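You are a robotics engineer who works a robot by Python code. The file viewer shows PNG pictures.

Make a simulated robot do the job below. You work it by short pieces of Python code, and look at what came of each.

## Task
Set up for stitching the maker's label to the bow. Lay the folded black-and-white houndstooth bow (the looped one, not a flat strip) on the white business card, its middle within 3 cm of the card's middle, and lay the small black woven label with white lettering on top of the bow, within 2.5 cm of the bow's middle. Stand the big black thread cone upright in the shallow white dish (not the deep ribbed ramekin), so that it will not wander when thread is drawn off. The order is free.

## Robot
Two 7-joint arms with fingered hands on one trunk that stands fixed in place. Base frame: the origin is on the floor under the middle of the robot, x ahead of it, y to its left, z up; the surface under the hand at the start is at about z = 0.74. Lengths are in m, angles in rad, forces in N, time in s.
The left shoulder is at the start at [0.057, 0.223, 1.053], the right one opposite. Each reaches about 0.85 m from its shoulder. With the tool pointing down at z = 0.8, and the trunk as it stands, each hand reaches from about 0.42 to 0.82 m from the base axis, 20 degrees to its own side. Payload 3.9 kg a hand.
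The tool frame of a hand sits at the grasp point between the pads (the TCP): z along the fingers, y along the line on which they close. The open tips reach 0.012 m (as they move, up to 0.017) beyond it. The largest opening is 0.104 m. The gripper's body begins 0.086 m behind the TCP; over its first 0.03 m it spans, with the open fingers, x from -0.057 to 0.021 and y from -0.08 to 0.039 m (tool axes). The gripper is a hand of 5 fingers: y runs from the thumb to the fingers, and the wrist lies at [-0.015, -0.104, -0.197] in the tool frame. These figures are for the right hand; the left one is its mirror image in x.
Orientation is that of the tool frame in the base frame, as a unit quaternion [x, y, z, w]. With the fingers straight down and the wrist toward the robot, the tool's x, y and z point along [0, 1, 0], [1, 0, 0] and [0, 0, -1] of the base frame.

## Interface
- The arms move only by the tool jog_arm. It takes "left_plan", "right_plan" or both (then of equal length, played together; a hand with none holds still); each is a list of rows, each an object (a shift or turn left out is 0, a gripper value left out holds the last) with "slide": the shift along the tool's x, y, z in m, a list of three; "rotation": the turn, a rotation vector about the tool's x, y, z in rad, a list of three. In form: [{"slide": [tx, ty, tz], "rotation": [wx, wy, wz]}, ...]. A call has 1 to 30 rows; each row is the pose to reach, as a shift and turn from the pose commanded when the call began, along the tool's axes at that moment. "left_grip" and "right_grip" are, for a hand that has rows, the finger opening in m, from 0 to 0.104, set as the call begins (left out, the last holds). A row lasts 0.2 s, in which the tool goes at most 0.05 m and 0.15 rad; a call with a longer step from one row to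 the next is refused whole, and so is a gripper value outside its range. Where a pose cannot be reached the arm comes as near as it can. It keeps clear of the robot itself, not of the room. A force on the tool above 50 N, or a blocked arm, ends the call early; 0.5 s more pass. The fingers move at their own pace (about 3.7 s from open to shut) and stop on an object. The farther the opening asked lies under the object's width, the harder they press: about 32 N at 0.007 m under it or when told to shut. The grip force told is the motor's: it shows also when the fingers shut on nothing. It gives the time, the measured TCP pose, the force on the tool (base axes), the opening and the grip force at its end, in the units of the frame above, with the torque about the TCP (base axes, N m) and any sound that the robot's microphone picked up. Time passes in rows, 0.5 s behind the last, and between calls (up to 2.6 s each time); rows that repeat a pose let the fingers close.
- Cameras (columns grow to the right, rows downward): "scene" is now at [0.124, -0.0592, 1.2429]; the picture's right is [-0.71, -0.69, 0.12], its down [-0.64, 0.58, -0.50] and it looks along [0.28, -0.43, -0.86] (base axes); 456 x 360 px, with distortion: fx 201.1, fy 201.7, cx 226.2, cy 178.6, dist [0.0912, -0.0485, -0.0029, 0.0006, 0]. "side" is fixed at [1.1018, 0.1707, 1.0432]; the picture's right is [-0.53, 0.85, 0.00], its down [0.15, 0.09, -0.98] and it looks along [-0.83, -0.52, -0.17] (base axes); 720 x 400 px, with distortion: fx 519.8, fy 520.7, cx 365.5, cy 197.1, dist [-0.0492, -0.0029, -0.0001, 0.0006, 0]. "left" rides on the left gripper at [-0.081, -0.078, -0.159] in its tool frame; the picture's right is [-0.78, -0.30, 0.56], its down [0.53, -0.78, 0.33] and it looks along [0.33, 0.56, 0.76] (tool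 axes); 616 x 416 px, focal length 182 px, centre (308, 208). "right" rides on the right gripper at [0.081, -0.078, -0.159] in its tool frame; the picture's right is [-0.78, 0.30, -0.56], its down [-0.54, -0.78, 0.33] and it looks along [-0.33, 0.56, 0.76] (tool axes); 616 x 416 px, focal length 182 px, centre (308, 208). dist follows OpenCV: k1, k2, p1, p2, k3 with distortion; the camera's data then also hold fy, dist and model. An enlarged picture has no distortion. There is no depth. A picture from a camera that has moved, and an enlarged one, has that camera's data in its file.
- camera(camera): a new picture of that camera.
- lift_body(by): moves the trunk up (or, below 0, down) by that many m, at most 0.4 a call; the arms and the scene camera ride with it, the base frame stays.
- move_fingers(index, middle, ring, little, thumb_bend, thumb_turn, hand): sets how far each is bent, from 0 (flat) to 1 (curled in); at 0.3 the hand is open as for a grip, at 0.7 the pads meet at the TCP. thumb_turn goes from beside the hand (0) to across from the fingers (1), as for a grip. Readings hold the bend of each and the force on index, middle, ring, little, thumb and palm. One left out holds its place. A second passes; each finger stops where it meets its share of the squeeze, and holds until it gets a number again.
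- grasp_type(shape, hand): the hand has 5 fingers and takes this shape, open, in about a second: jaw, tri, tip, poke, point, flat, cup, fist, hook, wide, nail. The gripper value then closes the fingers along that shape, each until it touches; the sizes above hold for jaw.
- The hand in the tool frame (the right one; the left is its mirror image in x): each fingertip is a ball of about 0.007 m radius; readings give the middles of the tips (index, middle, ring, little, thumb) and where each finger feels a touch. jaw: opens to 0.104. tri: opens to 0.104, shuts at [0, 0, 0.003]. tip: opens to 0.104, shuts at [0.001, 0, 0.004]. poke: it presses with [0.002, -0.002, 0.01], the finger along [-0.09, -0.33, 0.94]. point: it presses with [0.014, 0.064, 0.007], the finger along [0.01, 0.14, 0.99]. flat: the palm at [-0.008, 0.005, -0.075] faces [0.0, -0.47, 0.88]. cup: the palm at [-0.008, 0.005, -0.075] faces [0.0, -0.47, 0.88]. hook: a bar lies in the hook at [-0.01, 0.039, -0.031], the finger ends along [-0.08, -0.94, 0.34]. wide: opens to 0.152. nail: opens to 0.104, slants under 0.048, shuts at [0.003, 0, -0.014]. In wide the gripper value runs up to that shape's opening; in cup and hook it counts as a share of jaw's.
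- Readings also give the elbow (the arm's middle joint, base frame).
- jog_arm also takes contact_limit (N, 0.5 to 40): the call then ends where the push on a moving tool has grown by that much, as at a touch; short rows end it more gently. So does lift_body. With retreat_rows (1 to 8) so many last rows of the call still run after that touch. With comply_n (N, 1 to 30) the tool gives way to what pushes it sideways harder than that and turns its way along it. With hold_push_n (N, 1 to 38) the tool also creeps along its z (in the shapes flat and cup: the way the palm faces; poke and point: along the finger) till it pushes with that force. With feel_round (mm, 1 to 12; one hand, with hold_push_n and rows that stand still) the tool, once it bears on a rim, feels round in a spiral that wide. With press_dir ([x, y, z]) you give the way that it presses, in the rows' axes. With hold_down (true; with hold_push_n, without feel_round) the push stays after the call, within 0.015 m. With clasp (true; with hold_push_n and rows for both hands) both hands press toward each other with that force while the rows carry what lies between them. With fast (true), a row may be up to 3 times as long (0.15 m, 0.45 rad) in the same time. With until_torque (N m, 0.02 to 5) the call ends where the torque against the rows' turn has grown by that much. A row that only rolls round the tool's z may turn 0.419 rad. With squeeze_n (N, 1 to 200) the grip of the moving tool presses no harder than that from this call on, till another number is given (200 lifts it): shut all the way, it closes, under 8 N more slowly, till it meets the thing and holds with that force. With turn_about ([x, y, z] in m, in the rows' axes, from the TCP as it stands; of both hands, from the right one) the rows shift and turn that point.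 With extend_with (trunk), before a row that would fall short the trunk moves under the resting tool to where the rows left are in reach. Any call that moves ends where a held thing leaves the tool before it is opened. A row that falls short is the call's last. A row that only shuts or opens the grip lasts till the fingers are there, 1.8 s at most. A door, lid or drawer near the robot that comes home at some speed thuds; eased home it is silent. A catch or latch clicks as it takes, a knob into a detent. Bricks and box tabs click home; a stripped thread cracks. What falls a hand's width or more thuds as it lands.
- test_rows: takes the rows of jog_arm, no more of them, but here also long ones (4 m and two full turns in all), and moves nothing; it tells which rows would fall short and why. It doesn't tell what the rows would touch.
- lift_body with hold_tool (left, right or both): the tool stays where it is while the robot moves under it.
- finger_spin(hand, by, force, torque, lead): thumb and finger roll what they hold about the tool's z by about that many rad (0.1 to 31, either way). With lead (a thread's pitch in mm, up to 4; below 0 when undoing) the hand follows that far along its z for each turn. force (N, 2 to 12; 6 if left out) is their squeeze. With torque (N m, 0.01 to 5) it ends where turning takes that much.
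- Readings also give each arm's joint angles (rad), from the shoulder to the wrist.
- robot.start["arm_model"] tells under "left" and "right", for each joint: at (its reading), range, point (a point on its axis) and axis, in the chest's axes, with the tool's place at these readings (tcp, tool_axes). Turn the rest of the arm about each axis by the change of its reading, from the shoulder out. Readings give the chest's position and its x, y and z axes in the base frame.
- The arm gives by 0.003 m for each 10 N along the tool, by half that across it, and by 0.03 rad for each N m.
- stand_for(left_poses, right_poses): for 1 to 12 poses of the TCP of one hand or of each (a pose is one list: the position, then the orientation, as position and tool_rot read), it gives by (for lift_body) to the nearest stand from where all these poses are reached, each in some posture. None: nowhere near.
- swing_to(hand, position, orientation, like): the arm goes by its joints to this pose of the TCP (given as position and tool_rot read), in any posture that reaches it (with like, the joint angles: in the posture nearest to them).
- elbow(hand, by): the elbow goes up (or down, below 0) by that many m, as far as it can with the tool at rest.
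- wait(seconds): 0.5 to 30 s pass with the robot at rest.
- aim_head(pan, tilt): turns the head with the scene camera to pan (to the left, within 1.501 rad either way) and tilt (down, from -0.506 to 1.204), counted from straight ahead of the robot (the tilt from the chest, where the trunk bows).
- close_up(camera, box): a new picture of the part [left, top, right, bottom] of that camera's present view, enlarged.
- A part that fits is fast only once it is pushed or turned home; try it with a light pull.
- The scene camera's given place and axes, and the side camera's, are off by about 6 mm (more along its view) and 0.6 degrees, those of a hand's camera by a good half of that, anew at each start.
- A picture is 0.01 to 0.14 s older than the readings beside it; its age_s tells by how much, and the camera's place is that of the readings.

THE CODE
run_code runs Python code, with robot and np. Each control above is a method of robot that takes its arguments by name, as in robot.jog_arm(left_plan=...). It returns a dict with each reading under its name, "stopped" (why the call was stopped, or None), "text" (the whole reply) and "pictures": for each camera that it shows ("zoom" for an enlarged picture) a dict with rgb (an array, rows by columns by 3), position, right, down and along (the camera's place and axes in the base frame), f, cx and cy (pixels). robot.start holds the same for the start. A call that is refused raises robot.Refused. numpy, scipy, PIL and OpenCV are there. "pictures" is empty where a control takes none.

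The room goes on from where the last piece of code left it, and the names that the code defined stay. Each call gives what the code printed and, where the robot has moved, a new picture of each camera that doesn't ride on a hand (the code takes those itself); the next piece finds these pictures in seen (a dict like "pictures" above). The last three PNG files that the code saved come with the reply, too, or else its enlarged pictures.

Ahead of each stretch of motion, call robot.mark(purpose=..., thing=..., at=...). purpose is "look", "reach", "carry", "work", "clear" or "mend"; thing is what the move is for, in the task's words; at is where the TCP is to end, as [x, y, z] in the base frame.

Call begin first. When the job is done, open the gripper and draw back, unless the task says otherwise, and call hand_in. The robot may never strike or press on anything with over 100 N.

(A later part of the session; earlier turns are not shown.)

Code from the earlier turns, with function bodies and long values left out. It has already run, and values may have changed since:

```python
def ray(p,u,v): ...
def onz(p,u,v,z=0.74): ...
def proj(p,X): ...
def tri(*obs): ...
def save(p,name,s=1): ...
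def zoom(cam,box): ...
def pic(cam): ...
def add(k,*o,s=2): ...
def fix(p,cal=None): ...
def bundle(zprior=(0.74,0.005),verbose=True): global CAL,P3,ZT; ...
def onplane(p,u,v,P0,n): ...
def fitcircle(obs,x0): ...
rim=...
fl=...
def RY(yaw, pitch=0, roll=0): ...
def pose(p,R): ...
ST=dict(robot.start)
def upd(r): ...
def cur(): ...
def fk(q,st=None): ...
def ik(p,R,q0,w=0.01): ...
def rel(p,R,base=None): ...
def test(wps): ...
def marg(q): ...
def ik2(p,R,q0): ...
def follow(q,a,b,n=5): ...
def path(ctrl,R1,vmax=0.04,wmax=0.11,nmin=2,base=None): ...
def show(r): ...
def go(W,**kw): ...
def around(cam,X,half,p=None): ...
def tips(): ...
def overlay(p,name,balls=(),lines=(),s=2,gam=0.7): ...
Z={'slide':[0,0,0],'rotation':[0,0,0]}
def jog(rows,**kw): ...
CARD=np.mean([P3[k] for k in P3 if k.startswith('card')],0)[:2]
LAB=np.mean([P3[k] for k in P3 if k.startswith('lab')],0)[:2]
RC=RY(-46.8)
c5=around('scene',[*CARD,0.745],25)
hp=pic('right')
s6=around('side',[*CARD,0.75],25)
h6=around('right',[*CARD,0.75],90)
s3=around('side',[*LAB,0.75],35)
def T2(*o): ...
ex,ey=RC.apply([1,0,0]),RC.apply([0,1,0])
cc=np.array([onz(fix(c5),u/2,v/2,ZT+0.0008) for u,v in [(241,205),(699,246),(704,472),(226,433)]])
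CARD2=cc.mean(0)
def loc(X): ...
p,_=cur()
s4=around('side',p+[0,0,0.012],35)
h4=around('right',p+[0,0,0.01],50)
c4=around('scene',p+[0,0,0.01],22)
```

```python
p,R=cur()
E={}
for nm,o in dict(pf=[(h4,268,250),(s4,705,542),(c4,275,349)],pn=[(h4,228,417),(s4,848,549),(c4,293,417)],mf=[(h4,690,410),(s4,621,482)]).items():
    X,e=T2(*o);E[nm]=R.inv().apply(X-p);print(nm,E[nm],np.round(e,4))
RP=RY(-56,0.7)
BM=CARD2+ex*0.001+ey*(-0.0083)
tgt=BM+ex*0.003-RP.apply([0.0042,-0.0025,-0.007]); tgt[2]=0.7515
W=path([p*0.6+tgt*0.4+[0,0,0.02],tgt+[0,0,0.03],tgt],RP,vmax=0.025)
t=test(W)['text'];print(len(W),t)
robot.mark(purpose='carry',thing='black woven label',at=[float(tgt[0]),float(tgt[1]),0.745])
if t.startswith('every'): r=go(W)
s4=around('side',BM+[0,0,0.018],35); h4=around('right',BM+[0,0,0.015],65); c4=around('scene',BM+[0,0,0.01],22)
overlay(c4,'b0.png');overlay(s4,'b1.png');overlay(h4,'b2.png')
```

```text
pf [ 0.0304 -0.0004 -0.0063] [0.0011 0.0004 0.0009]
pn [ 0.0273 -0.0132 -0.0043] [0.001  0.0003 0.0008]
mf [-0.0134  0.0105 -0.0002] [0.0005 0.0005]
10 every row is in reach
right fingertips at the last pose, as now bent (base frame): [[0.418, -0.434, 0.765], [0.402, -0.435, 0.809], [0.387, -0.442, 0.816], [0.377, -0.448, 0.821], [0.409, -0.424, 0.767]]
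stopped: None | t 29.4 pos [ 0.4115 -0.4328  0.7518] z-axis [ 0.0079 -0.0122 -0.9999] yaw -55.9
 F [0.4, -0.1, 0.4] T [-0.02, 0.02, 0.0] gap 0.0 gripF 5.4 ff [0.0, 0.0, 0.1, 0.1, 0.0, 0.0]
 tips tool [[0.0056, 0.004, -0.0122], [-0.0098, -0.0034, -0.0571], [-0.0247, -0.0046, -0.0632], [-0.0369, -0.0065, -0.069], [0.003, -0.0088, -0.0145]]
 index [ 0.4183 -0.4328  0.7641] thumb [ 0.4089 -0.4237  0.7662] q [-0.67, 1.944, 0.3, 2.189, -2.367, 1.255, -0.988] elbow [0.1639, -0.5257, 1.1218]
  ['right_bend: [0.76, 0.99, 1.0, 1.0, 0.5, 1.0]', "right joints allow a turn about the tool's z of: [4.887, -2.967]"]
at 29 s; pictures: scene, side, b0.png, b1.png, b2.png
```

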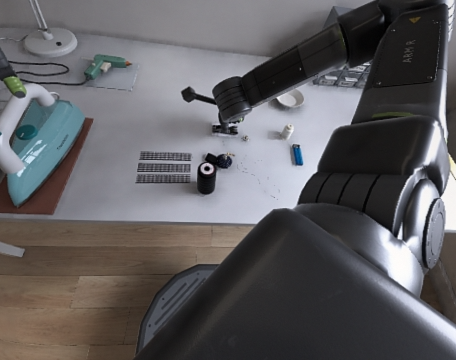

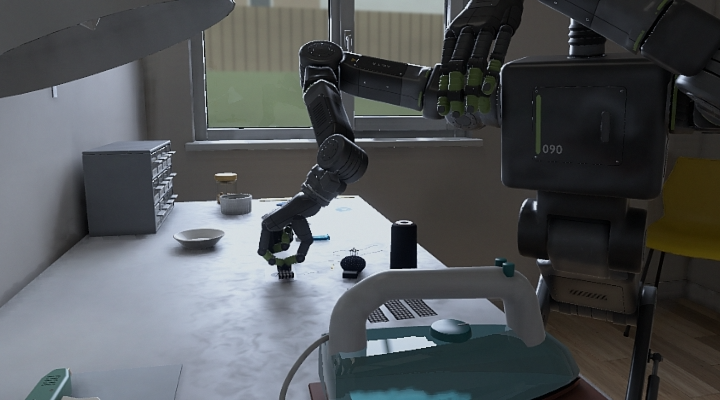

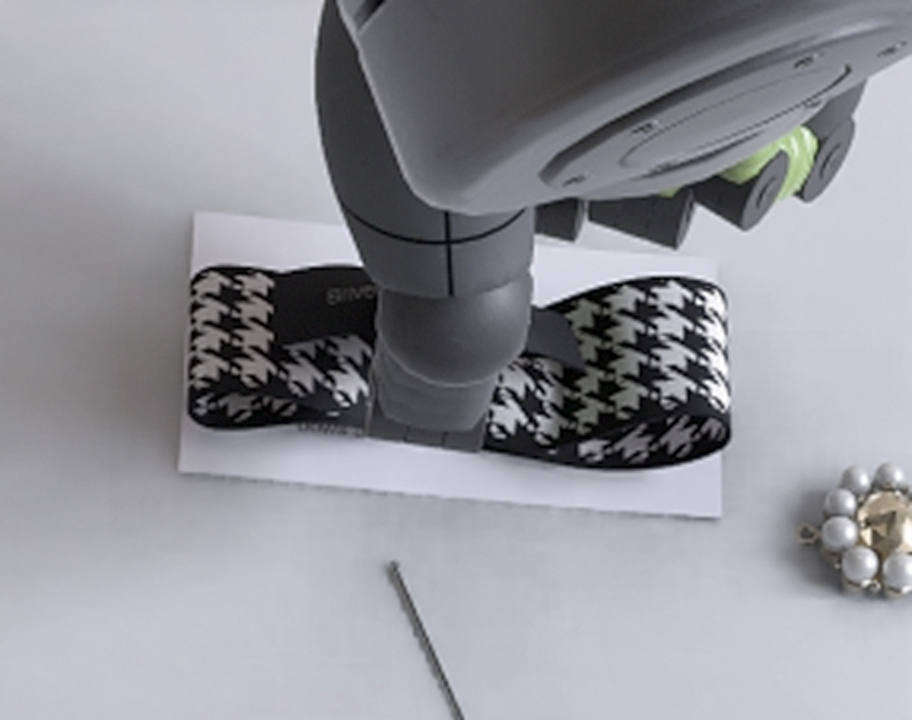

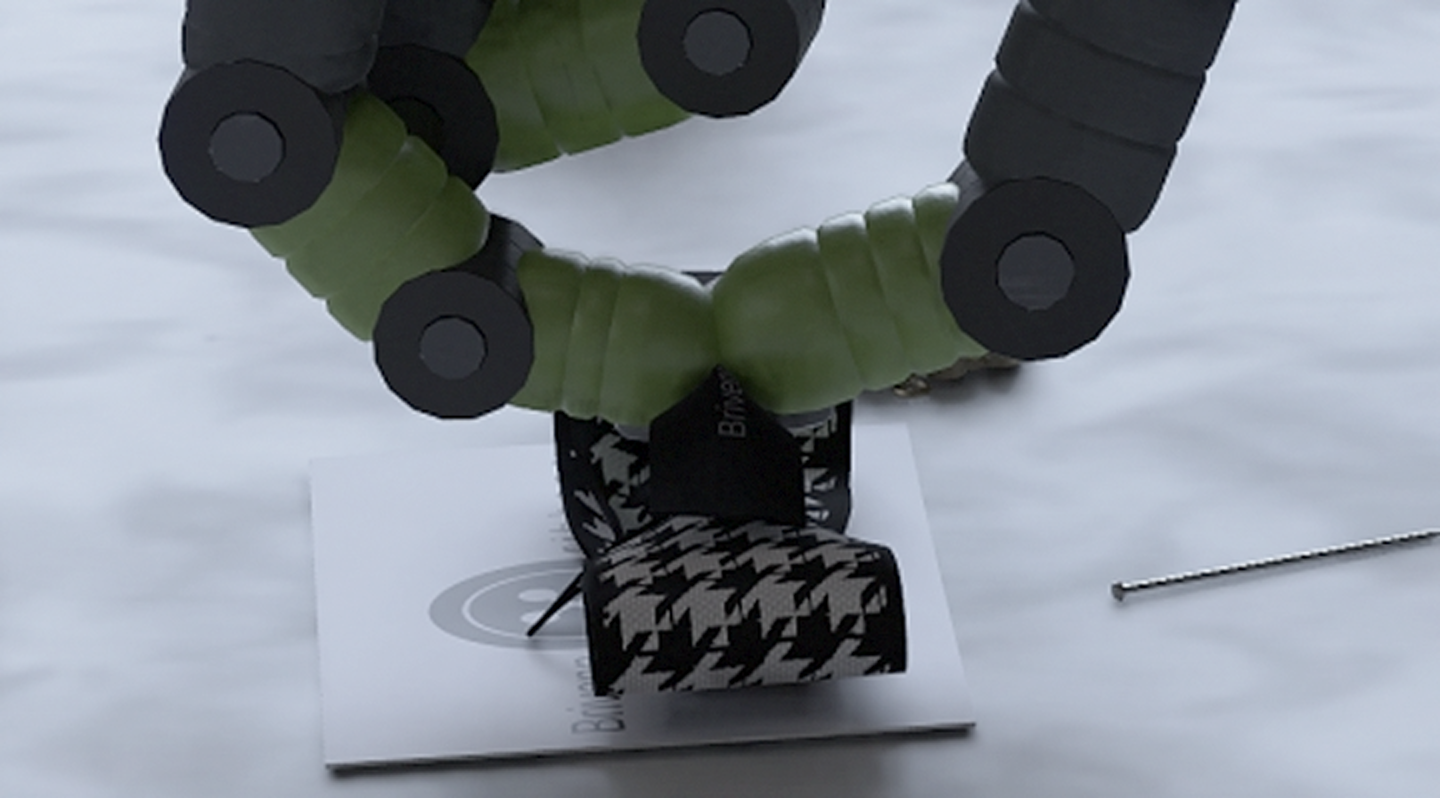

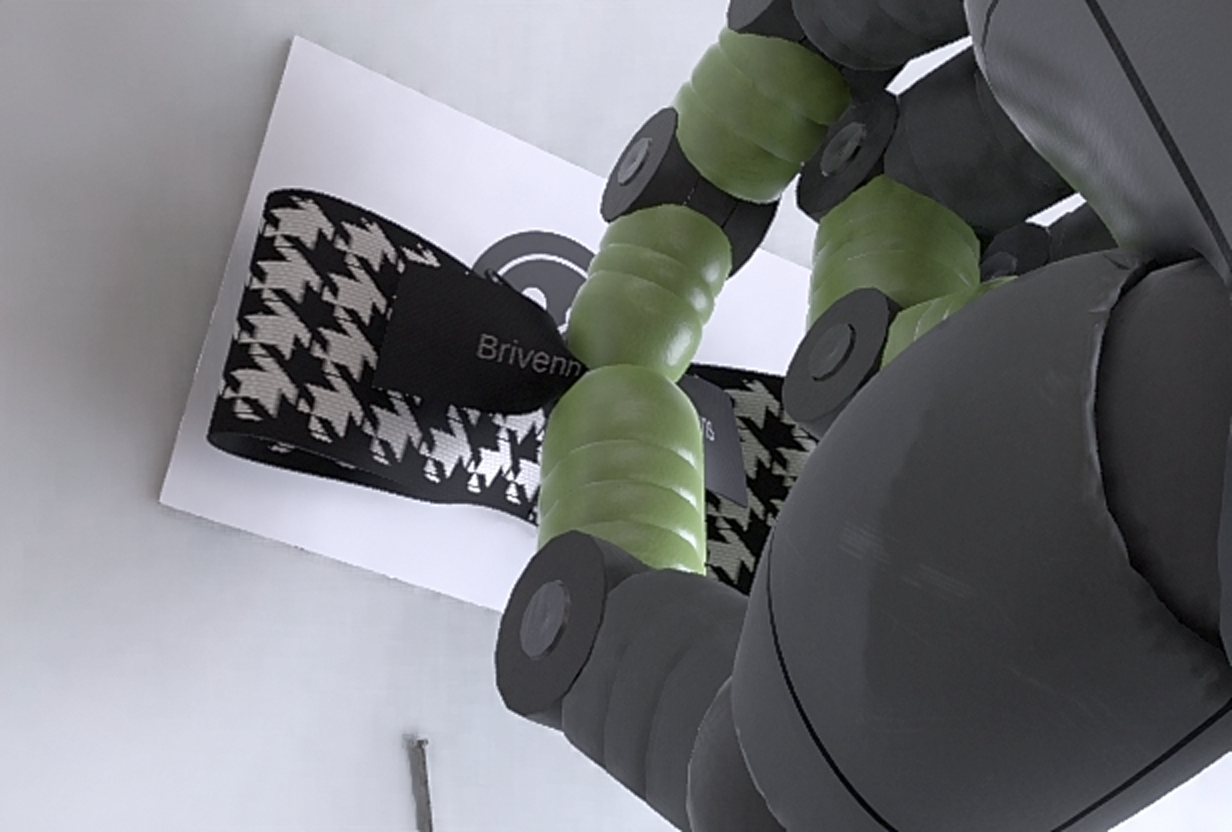

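```python
p,R=cur()
d=R.inv().apply(ex*0.002+np.array([0,0,-0.005]))
r=jog([{'slide':[float(v) for v in d*f]} for f in (0.55,1.0)])
s4=around('side',BM+[0,0,0.018],35); h4=around('right',BM+[0,0,0.015],65); c4=around('scene',BM+[0,0,0.01],22)
overlay(c4,'b0.png');overlay(s4,'b1.png');overlay(h4,'b2.png')
```

```text
stopped: None | t 30.1 pos [ 0.4115 -0.4309  0.7468] z-axis [ 0.0054 -0.0109 -0.9999] yaw -56.0
 F [0.1, -0.5, 0.4] T [0.01, -0.01, -0.01] gap 0.0 gripF 4.9 ff [0.0, 0.0, 0.0, 0.0, 0.0, 0.0]
 tips tool [[0.0056, 0.004, -0.0122], [-0.0098, -0.0034, -0.0571], [-0.0247, -0.0046, -0.0632], [-0.0369, -0.0065, -0.069], [0.003, -0.0088, -0.0145]]
 index [ 0.4183 -0.431   0.759 ] thumb [ 0.409  -0.4218  0.7612] q [-0.695, 1.957, 0.309, 2.18, -2.374, 1.246, -0.97] elbow [0.1674, -0.5231, 1.1217]
  ['right_bend: [0.76, 0.99, 1.0, 1.0, 0.5, 1.0]', "right joints allow a turn about the tool's z of: [4.887, -2.967]"]
at 30 s; pictures: scene, side, b0.png, b1.png, b2.png
```

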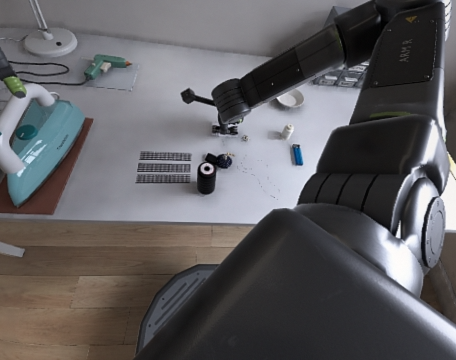

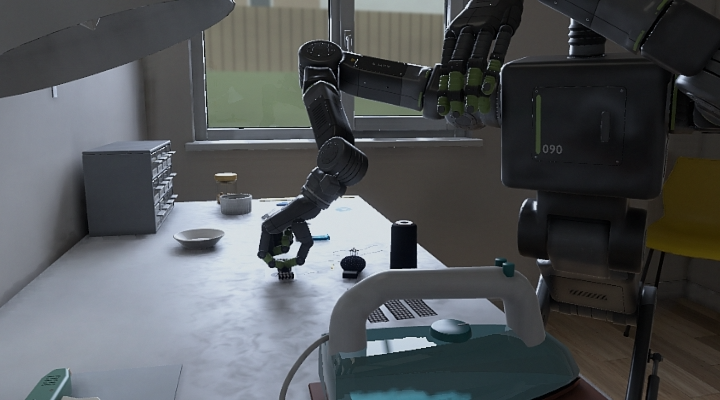

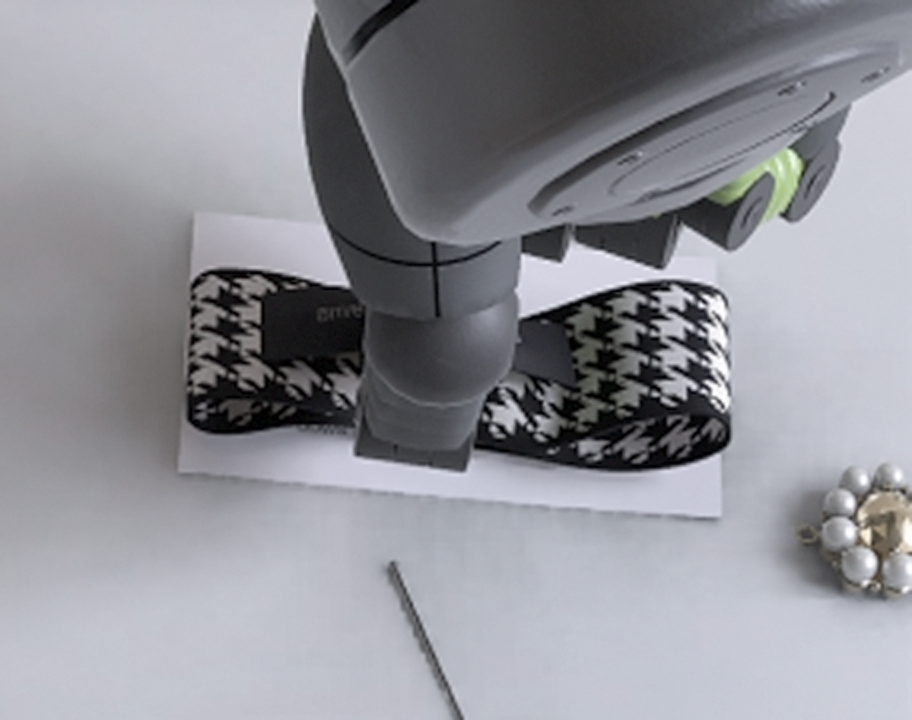

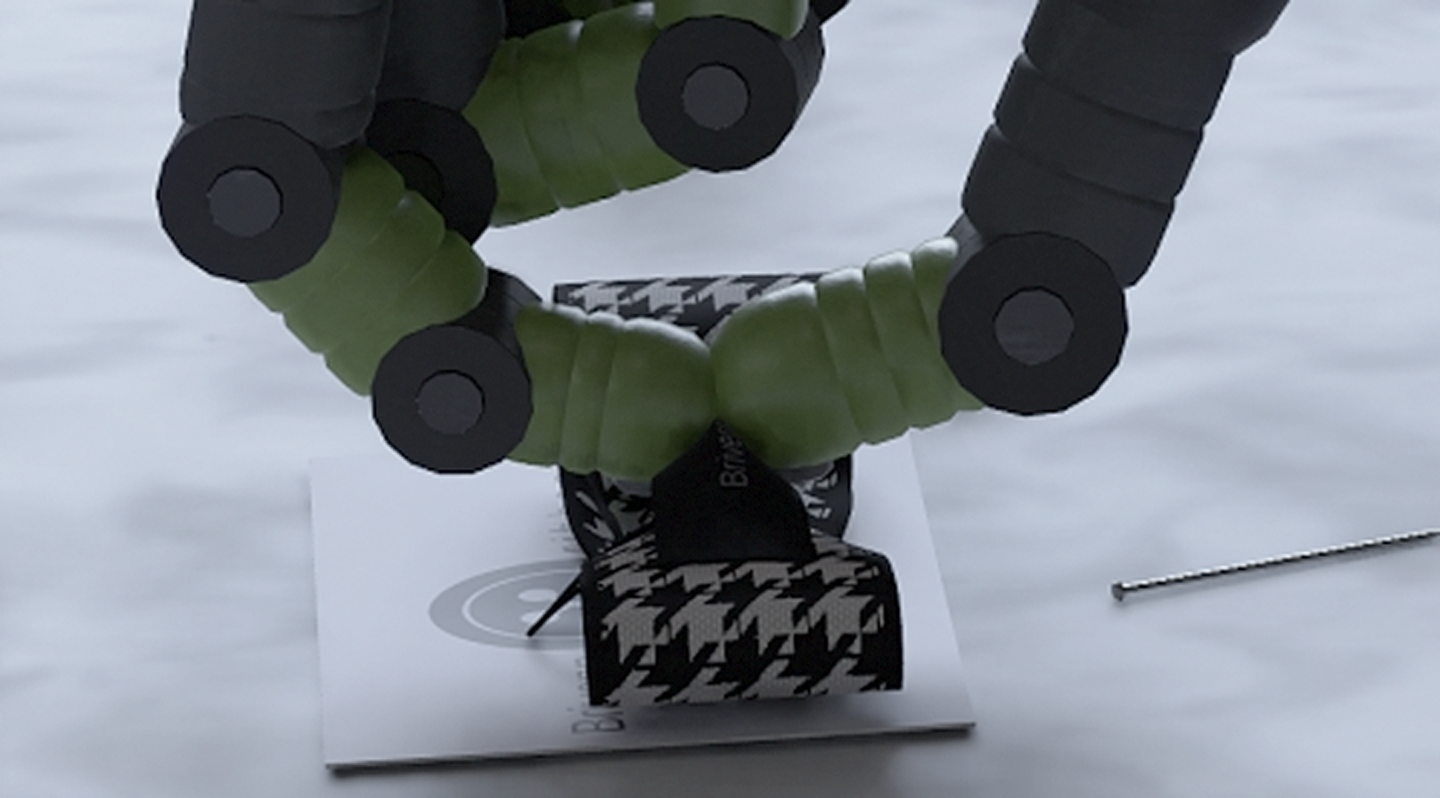

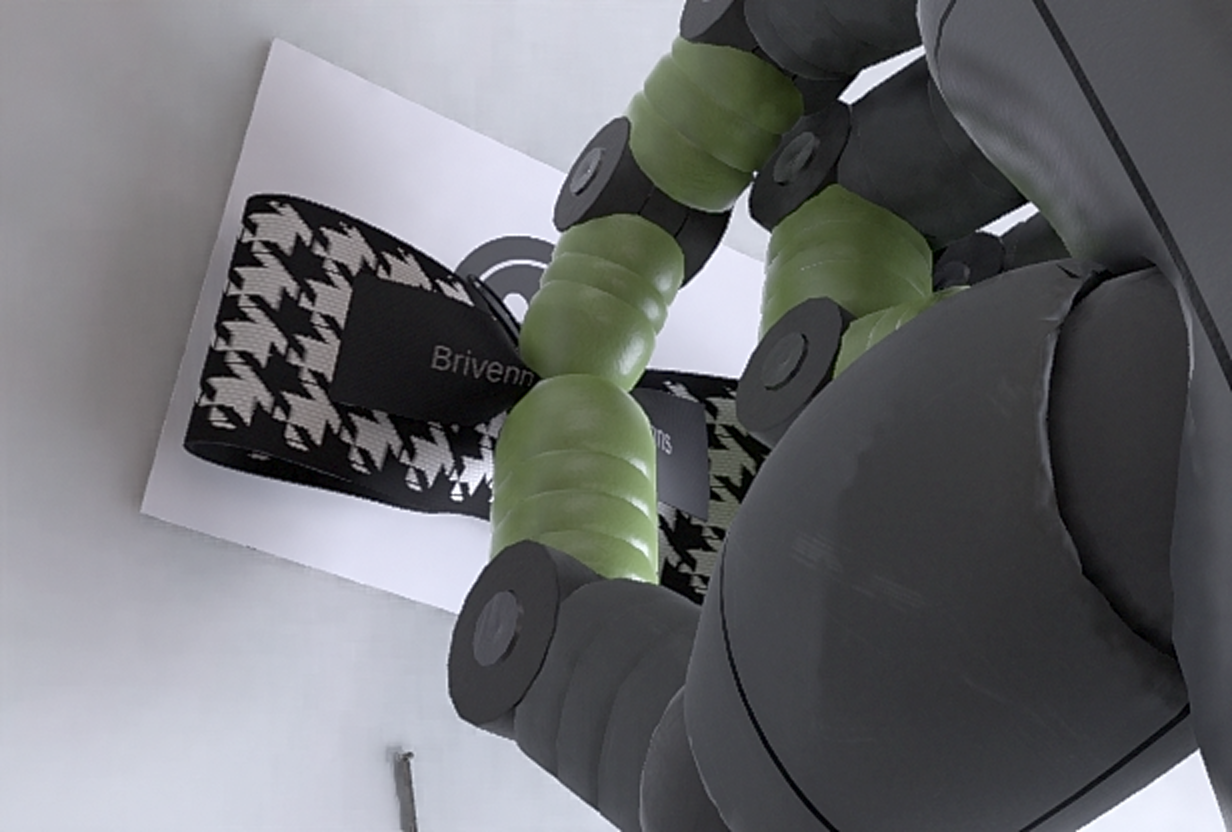

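```python
p,_=cur()
robot.mark(purpose='clear',thing='black woven label',at=[float(p[0]),float(p[1]),0.79])
r=jog([Z],right_grip=0.028)
s4=around('side',BM+[0,0,0.018],35); h4=around('right',BM+[0,0,0.015],65); c4=around('scene',BM+[0,0,0.01],22)
overlay(c4,'b0.png');overlay(s4,'b1.png');overlay(h4,'b2.png')
```

```text
stopped: None | t 31.3 pos [ 0.4114 -0.4308  0.747 ] z-axis [ 0.0054 -0.0109 -0.9999] yaw -56.0
 F [-0.7, -0.4, 0.0] T [-0.02, 0.0, -0.02] gap 0.0286 gripF 0.0 ff [0.0, 0.0, 0.1, 0.1, 0.1, 0.0]
 tips tool [[0.0007, 0.0211, -0.0136], [-0.0092, -0.0037, -0.0476], [-0.0251, -0.0069, -0.0564], [-0.0372, -0.0069, -0.0625], [0.0022, -0.0223, -0.0154]]
 index [ 0.4237 -0.4478  0.7609] thumb [ 0.4007 -0.4109  0.7621] q [-0.695, 1.957, 0.309, 2.182, -2.374, 1.246, -0.97] elbow [0.1674, -0.5231, 1.1217]
  ['right_mean force: [0.12, 0.07, -0.08]', 'right_bend: [0.71, 0.93, 0.96, 0.97, 0.5, 1.0]', "right joints allow a turn about the tool's z of: [4.887, -2.967]"]
at 31 s; pictures: scene, side, b0.png, b1.png, b2.png
```

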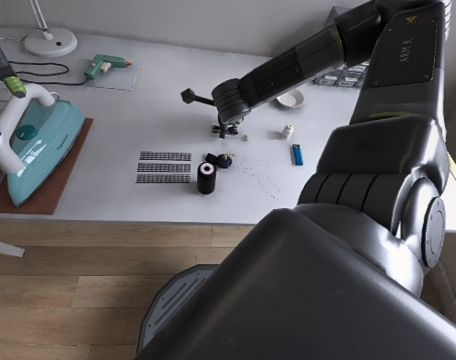

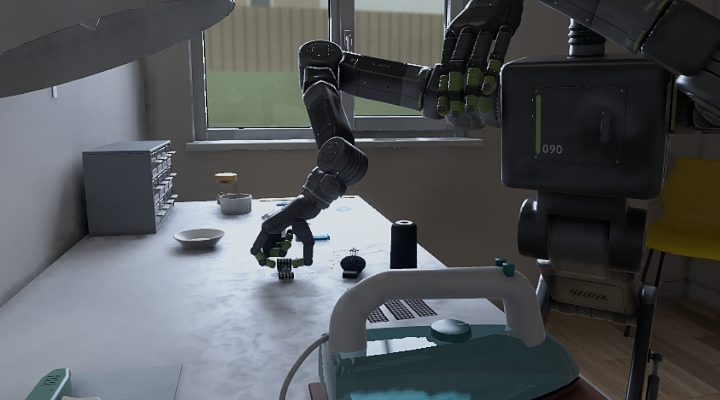

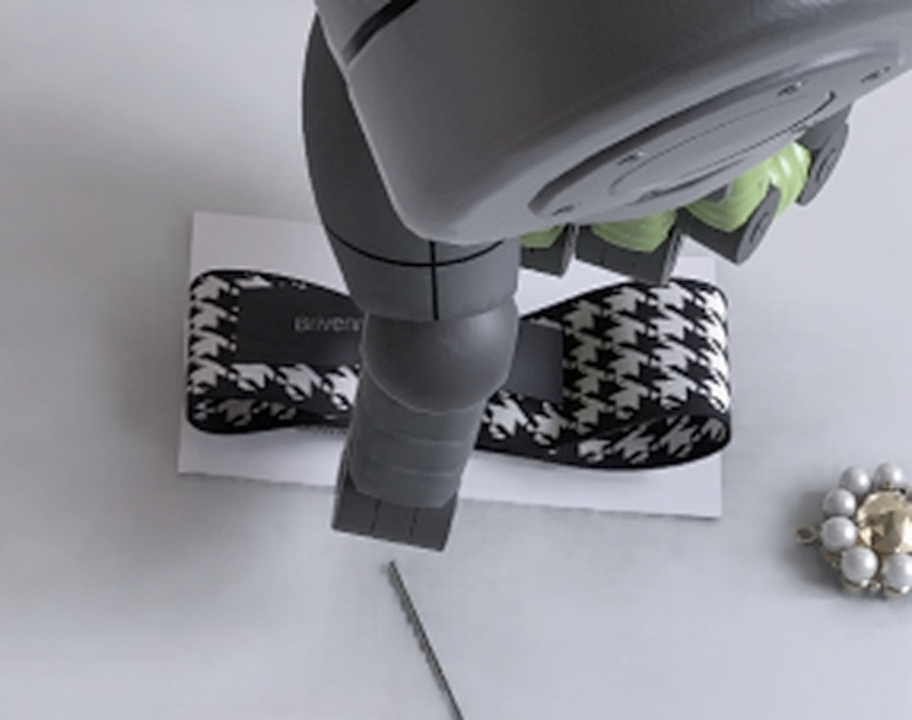

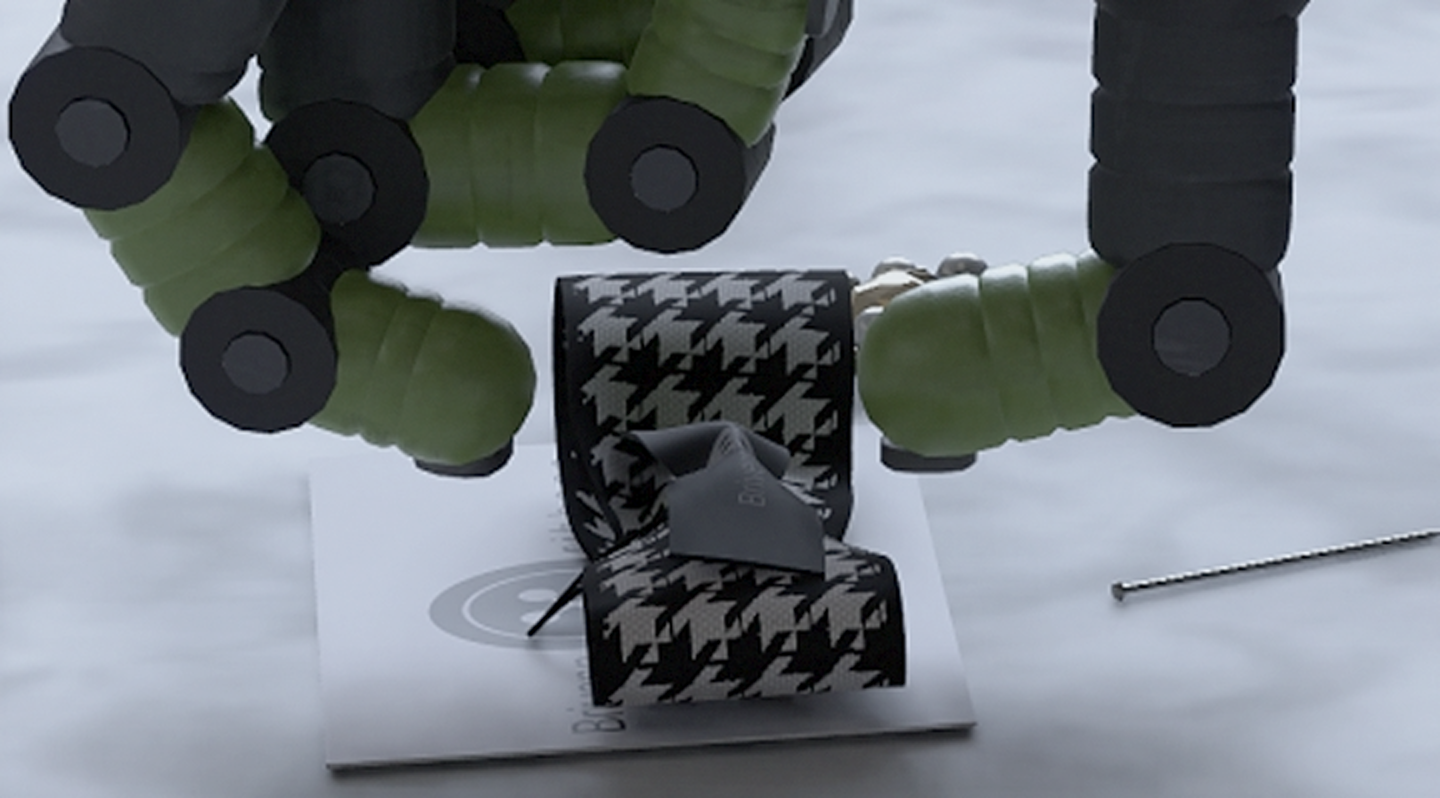

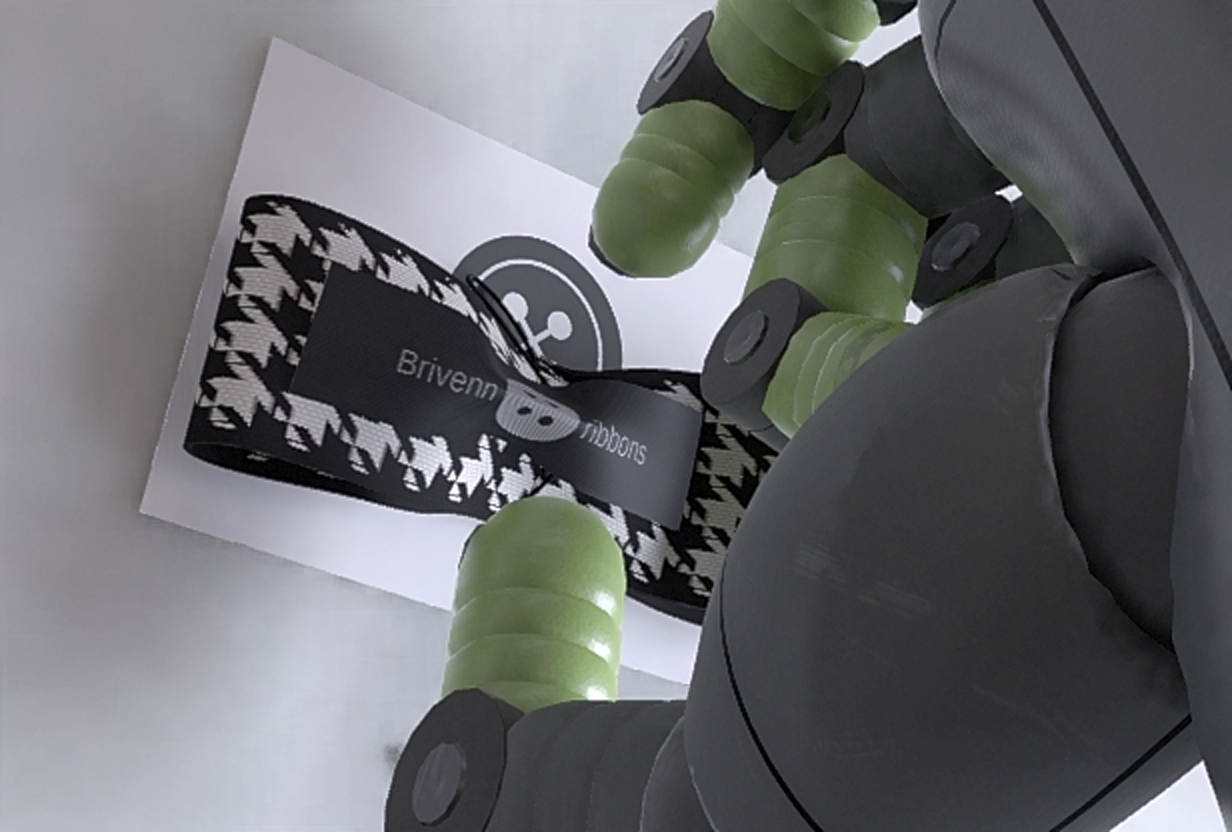

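```python
CONE=P3['cone_top'][:2].copy(); print('cone',P3['cone_top'])
rimf,_=fitcircle(rim,[0.36,-0.72,0.765,0.055]); flf,_=fitcircle(fl,[0.36,-0.72,0.745,0.035]); print(rimf,flf,P3['dish_c'])
DISH=(rimf[:2]*2+P3['dish_c'][:2])/3
p,R=cur(); q1=np.array(ST['right_joint angles'])
for yaw,roll in [(-90,0),(-100,0),(-110,0),(-120,0),(-90,-15),(-100,-15)]:
    Rc=RY(yaw,0,roll);Rd=RY(-75,0,roll)
    wp=[(p+[0,0,0.04],R),([*CONE,0.865],Rc),([*CONE,0.812],Rc),([*CONE,0.88],Rc),([*DISH,0.88],Rd),([*DISH,0.82],Rd)]
    print(yaw,roll,test(wp)['text'].split('\n')[0])
    q=q1;a=(p,R)
    for b in wp[:4]:
        q,w=follow(q,a,b);a=b
    print('    ',q.round(2),round(w,4),marg(q).min().round(2),fk(q)[2][3])
```

```text
cone [ 0.3003 -0.2475  0.8369]
[ 0.3616 -0.7175  0.7641  0.0545] [ 0.362  -0.7198  0.7476  0.0313] [ 0.3623 -0.7179  0.7479]
-90 0 every row is in reach
     [-0.77  2.45  1.01  2.48 -1.33  1.78  0.03] 0.0001 0.03 [ 0.2739 -0.4191  1.202 ]
-100 0 every row is in reach
     [-0.78  2.45  1.01  2.42 -1.25  1.78  0.14] 0.0001 0.09 [ 0.2766 -0.4184  1.199 ]
-110 0 every row is in reach
     [-0.79  2.44  1.    2.36 -1.17  1.78  0.24] 0.0 0.12 [ 0.2777 -0.42    1.1951]
-120 0 every row is in reach
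     [-0.81  2.43  1.    2.31 -1.1   1.78  0.35] 0.0 0.13 [ 0.2771 -0.4234  1.1911]
-90 -15 every row is in reach
     [-0.78  2.47  0.97  2.31 -1.19  1.8  -0.24] 0.0 0.09 [ 0.2804 -0.4131  1.2001]
-100 -15 every row is in reach
     [-0.79  2.45  0.95  2.26 -1.11  1.8  -0.14] 0.0 0.11 [ 0.2786 -0.4179  1.1965]
at 31 s; pictures: scene, side
```

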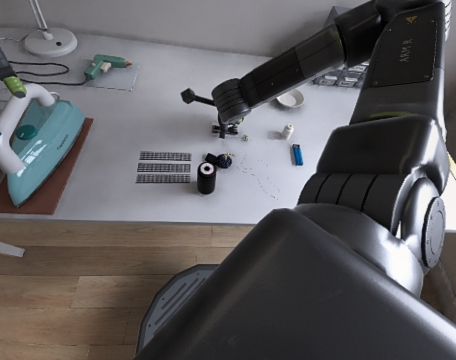

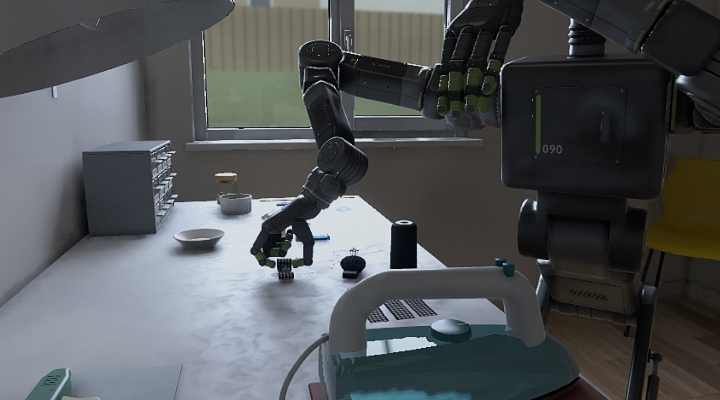

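```python
RK=RY(-100)
GO=np.array([-0.002,0,0])
pre=np.array([*CONE,0.868])-RK.apply(GO)
p,R=cur()
p1=p+[0,0,0.03]
ctrl=[p1+[0,0,0.09],p1*0.4+pre*0.6+[0,0,0.05],pre]
W=path(ctrl,RK,vmax=0.035,base=(p1,R))
t=test([(p1,R)]+W)['text'];print(len(W),t); print([w[0].round(3).tolist() for w in W])
if t.startswith('every'):
    r=jog([{'slide':[0,0,-d]} for d in (0.008,0.019,0.03)])
    robot.mark(purpose='reach',thing='big black thread cone',at=[float(pre[0]),float(pre[1]),0.812])
    r=go(path(ctrl,RK,vmax=0.035),right_grip=0.09)
    if r['stopped'] is None and np.linalg.norm(cur()[0]-pre)<0.006:
        show(upd(robot.grasp_type(shape='tri',hand='right')))
s4=around('side',[*CONE,0.845],75); h4=around('right',[*CONE,0.835],110); c4=around('scene',BM+[0,0,0.01],22)
T=tips();B=[(T[0],0.007),(T[1],0.007),(T[4],0.008),(P3['cone_top'],0)]
overlay(c4,'b0.png');overlay(s4,'b1.png',B);overlay(h4,'b2.png',B)
```

```text
12 every row is in reach
right fingertips at the last pose, as now bent (base frame): [[0.302, -0.27, 0.882], [0.295, -0.243, 0.916], [0.28, -0.237, 0.924], [0.268, -0.235, 0.931], [0.31, -0.227, 0.883]]
[[0.411, -0.431, 0.782], [0.41, -0.429, 0.796], [0.406, -0.422, 0.816], [0.397, -0.407, 0.837], [0.384, -0.385, 0.853], [0.369, -0.359, 0.864], [0.352, -0.332, 0.87], [0.337, -0.306, 0.872], [0.323, -0.283, 0.872], [0.312, -0.264, 0.871], [0.305, -0.252, 0.869], [0.302, -0.248, 0.868]]
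stopped: None | t 32.3 pos [ 0.4133 -0.4308  0.7771] z-axis [ 0.0079 -0.0122 -0.9999] yaw -55.9
 F [0.2, -0.2, -0.1] T [0.01, 0.0, 0.02] gap 0.0286 gripF 0.1 ff [0.1, 0.0, 0.0, 0.1, 0.0, 0.1]
 tips tool [[0.0007, 0.0211, -0.0136], [-0.0092, -0.0037, -0.0476], [-0.025, -0.0067, -0.0555], [-0.0369, -0.008, -0.0621], [0.0022, -0.0223, -0.0154]]
 index [ 0.4256 -0.4477  0.791 ] thumb [ 0.4025 -0.4109  0.7922] q [-0.559, 1.92, 0.284, 2.215, -2.304, 1.299, -1.058] elbow [0.1482, -0.5279, 1.1303]
  ['right_bend: [0.71, 0.93, 0.95, 0.96, 0.5, 1.0]', "right joints allow a turn about the tool's z of: [4.887, -0.349]"]
stopped: None | t 35.2 pos [ 0.3025 -0.2476  0.8692] z-axis [-0.0002 -0.002  -1.    ] yaw -100.0
 F [0.0, -0.5, -0.7] T [0.02, 0.04, 0.0] gap 0.0925 gripF 0.1 ff [0.0, 0.0, 0.0, 0.0, 0.1, 0.0]
 tips tool [[-0.0002, 0.0519, 0.0039], [-0.0092, -0.0037, -0.0476], [-0.025, -0.0067, -0.0555], [-0.0369, -0.008, -0.0621], [0.0002, -0.0523, 0.0027]]
 index [ 0.2933 -0.2987  0.8654] thumb [ 0.3118 -0.1961  0.8664] q [-0.726, 2.512, 0.904, 2.421, -1.257, 1.682, 0.131] elbow [0.2778, -0.4038, 1.2155]
  ['right_bend: [0.34, 0.93, 0.95, 0.96, 0.34, 0.98]', "right joints allow a turn about the tool's z of: [3.491, -0.175]"]
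stopped: None | t 36.1 pos [ 0.3027 -0.2475  0.8693] z-axis [-0.0002 -0.002  -1.    ] yaw -100.0
 F [0.4, 0.7, -0.4] T [-0.01, 0.01, 0.01] gap 0.0957 gripF 0.2 ff [0.0, 0.0, 0.0, 0.0, 0.0, 0.1]
 tips tool [[0.0088, 0.0567, 0.0031], [-0.0088, 0.052, 0.0056], [-0.025, -0.0067, -0.0555], [-0.0369, -0.008, -0.0621], [0.0004, -0.0594, 0.0019]]
 index [ 0.3015 -0.3049  0.8663] thumb [ 0.3134 -0.1891  0.8673] q [-0.726, 2.51, 0.902, 2.421, -1.257, 1.682, 0.127] elbow [0.2778, -0.4038, 1.2155]
  ['right_bend: [0.31, 0.35, 0.95, 0.96, 0.34, 0.97]']
at 39 s; pictures: scene, side, b0.png, b1.png, b2.png
```

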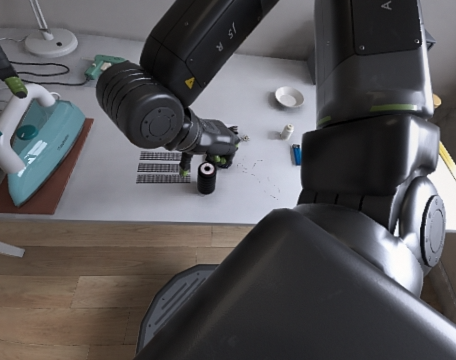

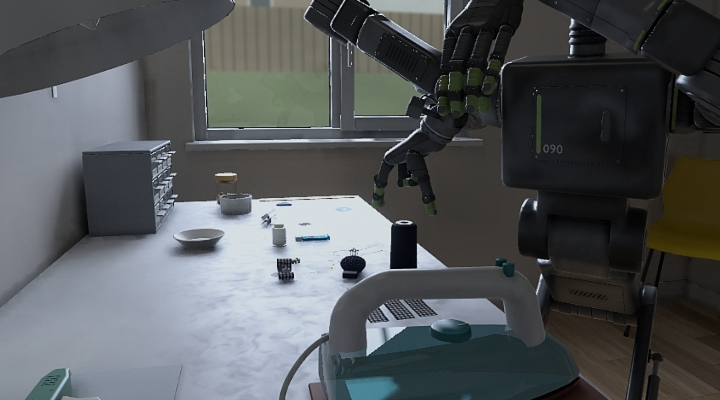

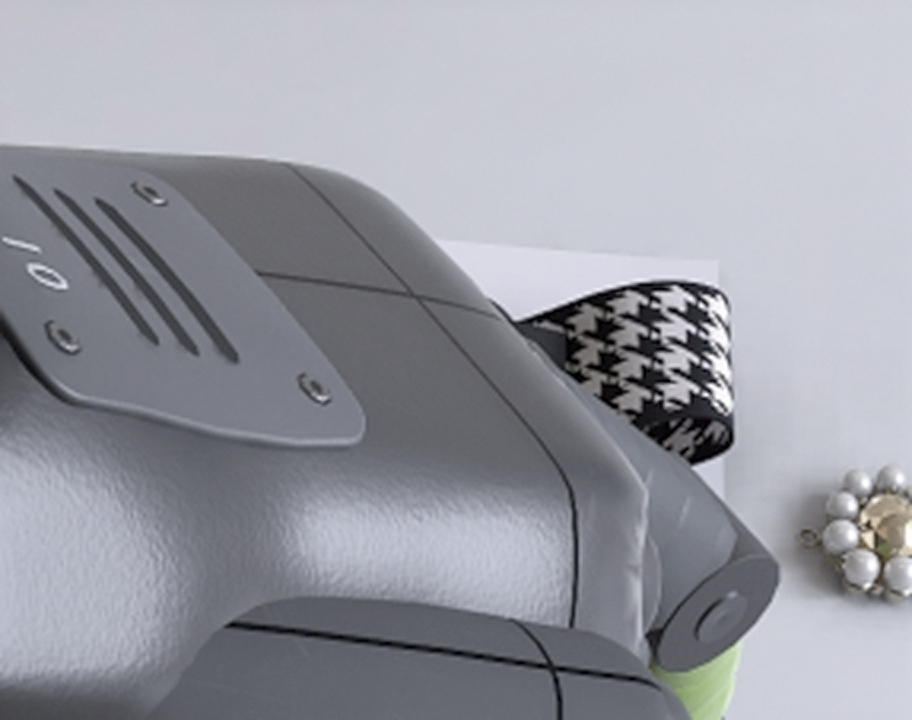

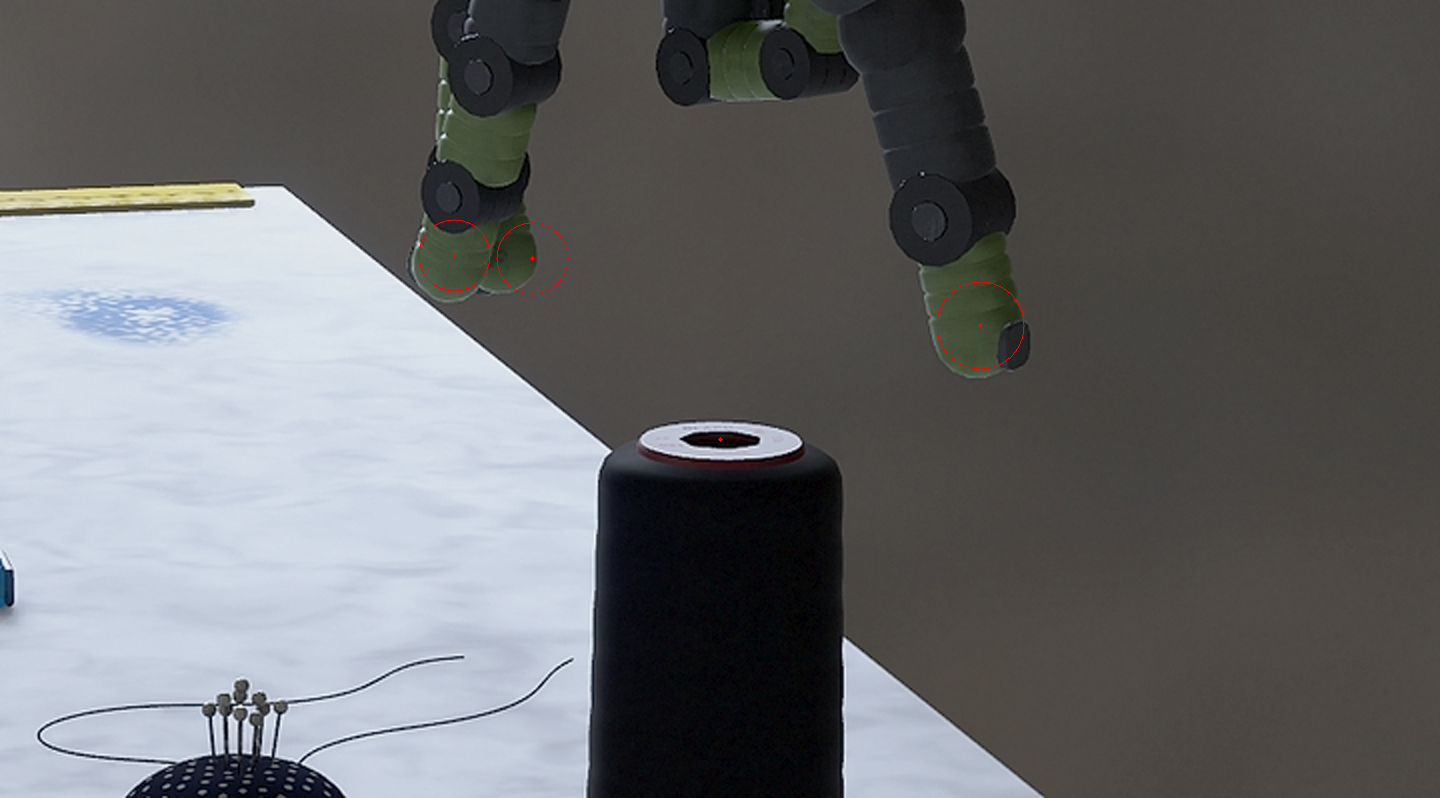

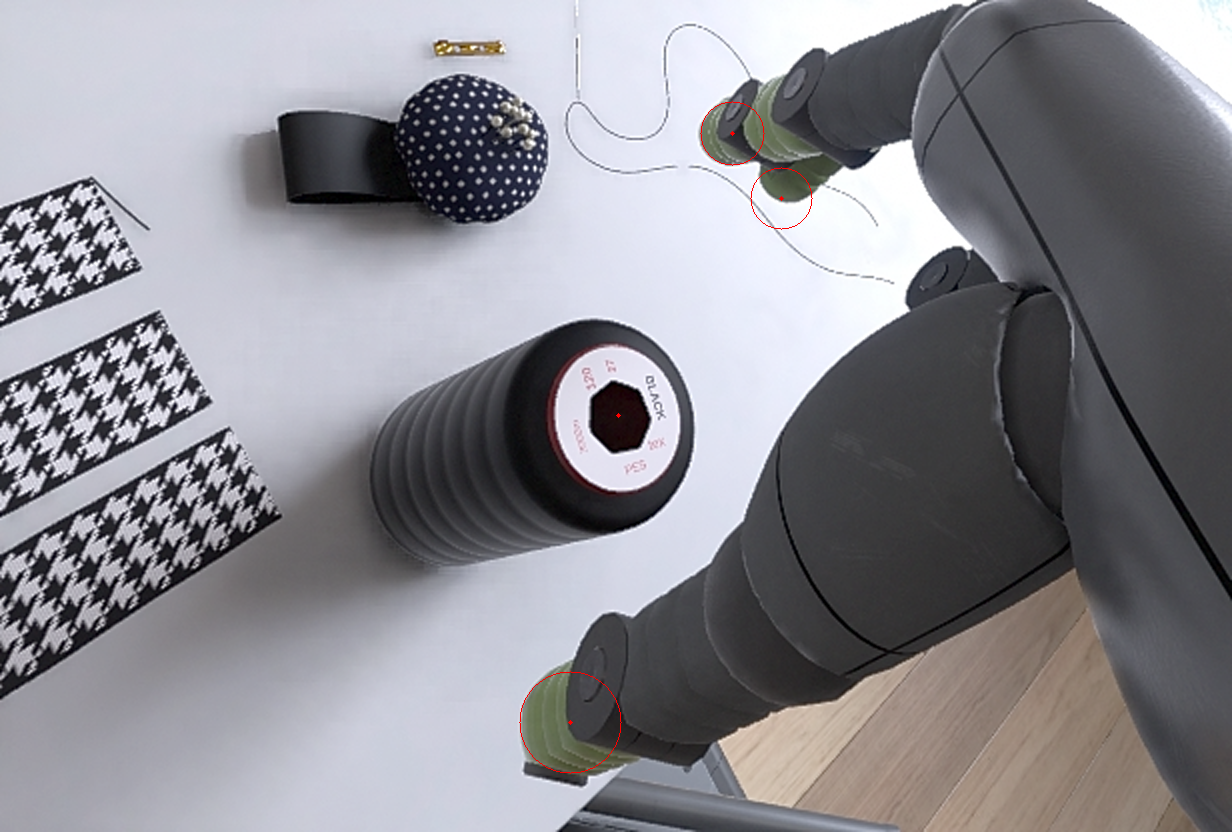

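```python
g=np.array([*CONE,0.8165])
r=go(path([g+[0,0,0.025],g],RK,vmax=0.02),right_grip=0.07)
s3=around('side',[*CONE,0.82],60)
if r['stopped'] is None and abs(ST['right_force'][2])<2:
    r=jog([Z]*2,right_grip=0.036,squeeze_n=12)
s4=around('side',[*CONE,0.82],60); h4=around('right',[*CONE,0.81],90)
overlay(s3,'b0.png');overlay(s4,'b1.png',[(P3['cone_top'],0)]);overlay(h4,'b2.png',[(P3['cone_top'],0)])
```

```text
stopped: None | t 42.1 pos [ 0.2996 -0.2478  0.8153] z-axis [ 0.0023  0.0038 -1.    ] yaw -100.0
 F [1.1, -0.6, 0.4] T [0.0, -0.03, 0.0] gap 0.0715 gripF 0.1 ff [0.0, 0.0, 0.0, 0.0, 0.1, 0.0]
 tips tool [[0.0082, 0.042, 0.0045], [-0.0092, 0.041, 0.0042], [-0.0252, -0.0063, -0.0559], [-0.0355, -0.0074, -0.0625], [-0.0004, -0.0416, 0.0041]]
 index [ 0.3004 -0.2906  0.8106] thumb [ 0.3064 -0.2067  0.8114] q [-0.913, 2.517, 0.881, 2.424, -1.424, 1.651, 0.23] elbow [0.3072, -0.4031, 1.1692]
  ['right_bend: [0.43, 0.44, 0.96, 0.97, 0.42, 0.99]', "right joints allow a turn about the tool's z of: [3.491, -0.175]"]
stopped: None | t 43.9 pos [ 0.2995 -0.2479  0.8152] z-axis [ 0.0023  0.0038 -1.    ] yaw -100.0
 F [0.1, 0.1, 1.0] T [0.02, -0.01, 0.0] gap 0.0377 gripF 9.8 ff [4.5, 5.0, 0.0, 0.0, 9.9, 0.0]
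 tips tool [[0.0093, 0.023, 0.0042], [-0.008, 0.0232, 0.0036], [-0.0252, -0.0065, -0.0631], [-0.0357, -0.0069, -0.0689], [0.0004, -0.029, 0.0025]]
 index [ 0.3047 -0.2721  0.8109] thumb [ 0.3049 -0.2194  0.8128] q [-0.913, 2.517, 0.881, 2.424, -1.424, 1.651, 0.23] elbow [0.3072, -0.4031, 1.1692]
  ['right_mean force: [-0.07, -0.07, 0.0]', 'right_bend: [0.58, 0.58, 1.0, 1.0, 0.54, 1.0]', 'right_touch: [[0.0077, 0.0188, 0.0041], [-0.0066, 0.0189, 0.0045], -, -, [0.0017, -0.0243, 0.0032]]', "right joints allow a turn about the tool's z of: [3.491, -0.175]"]
at 44 s; pictures: scene, side, b0.png, b1.png, b2.png
```

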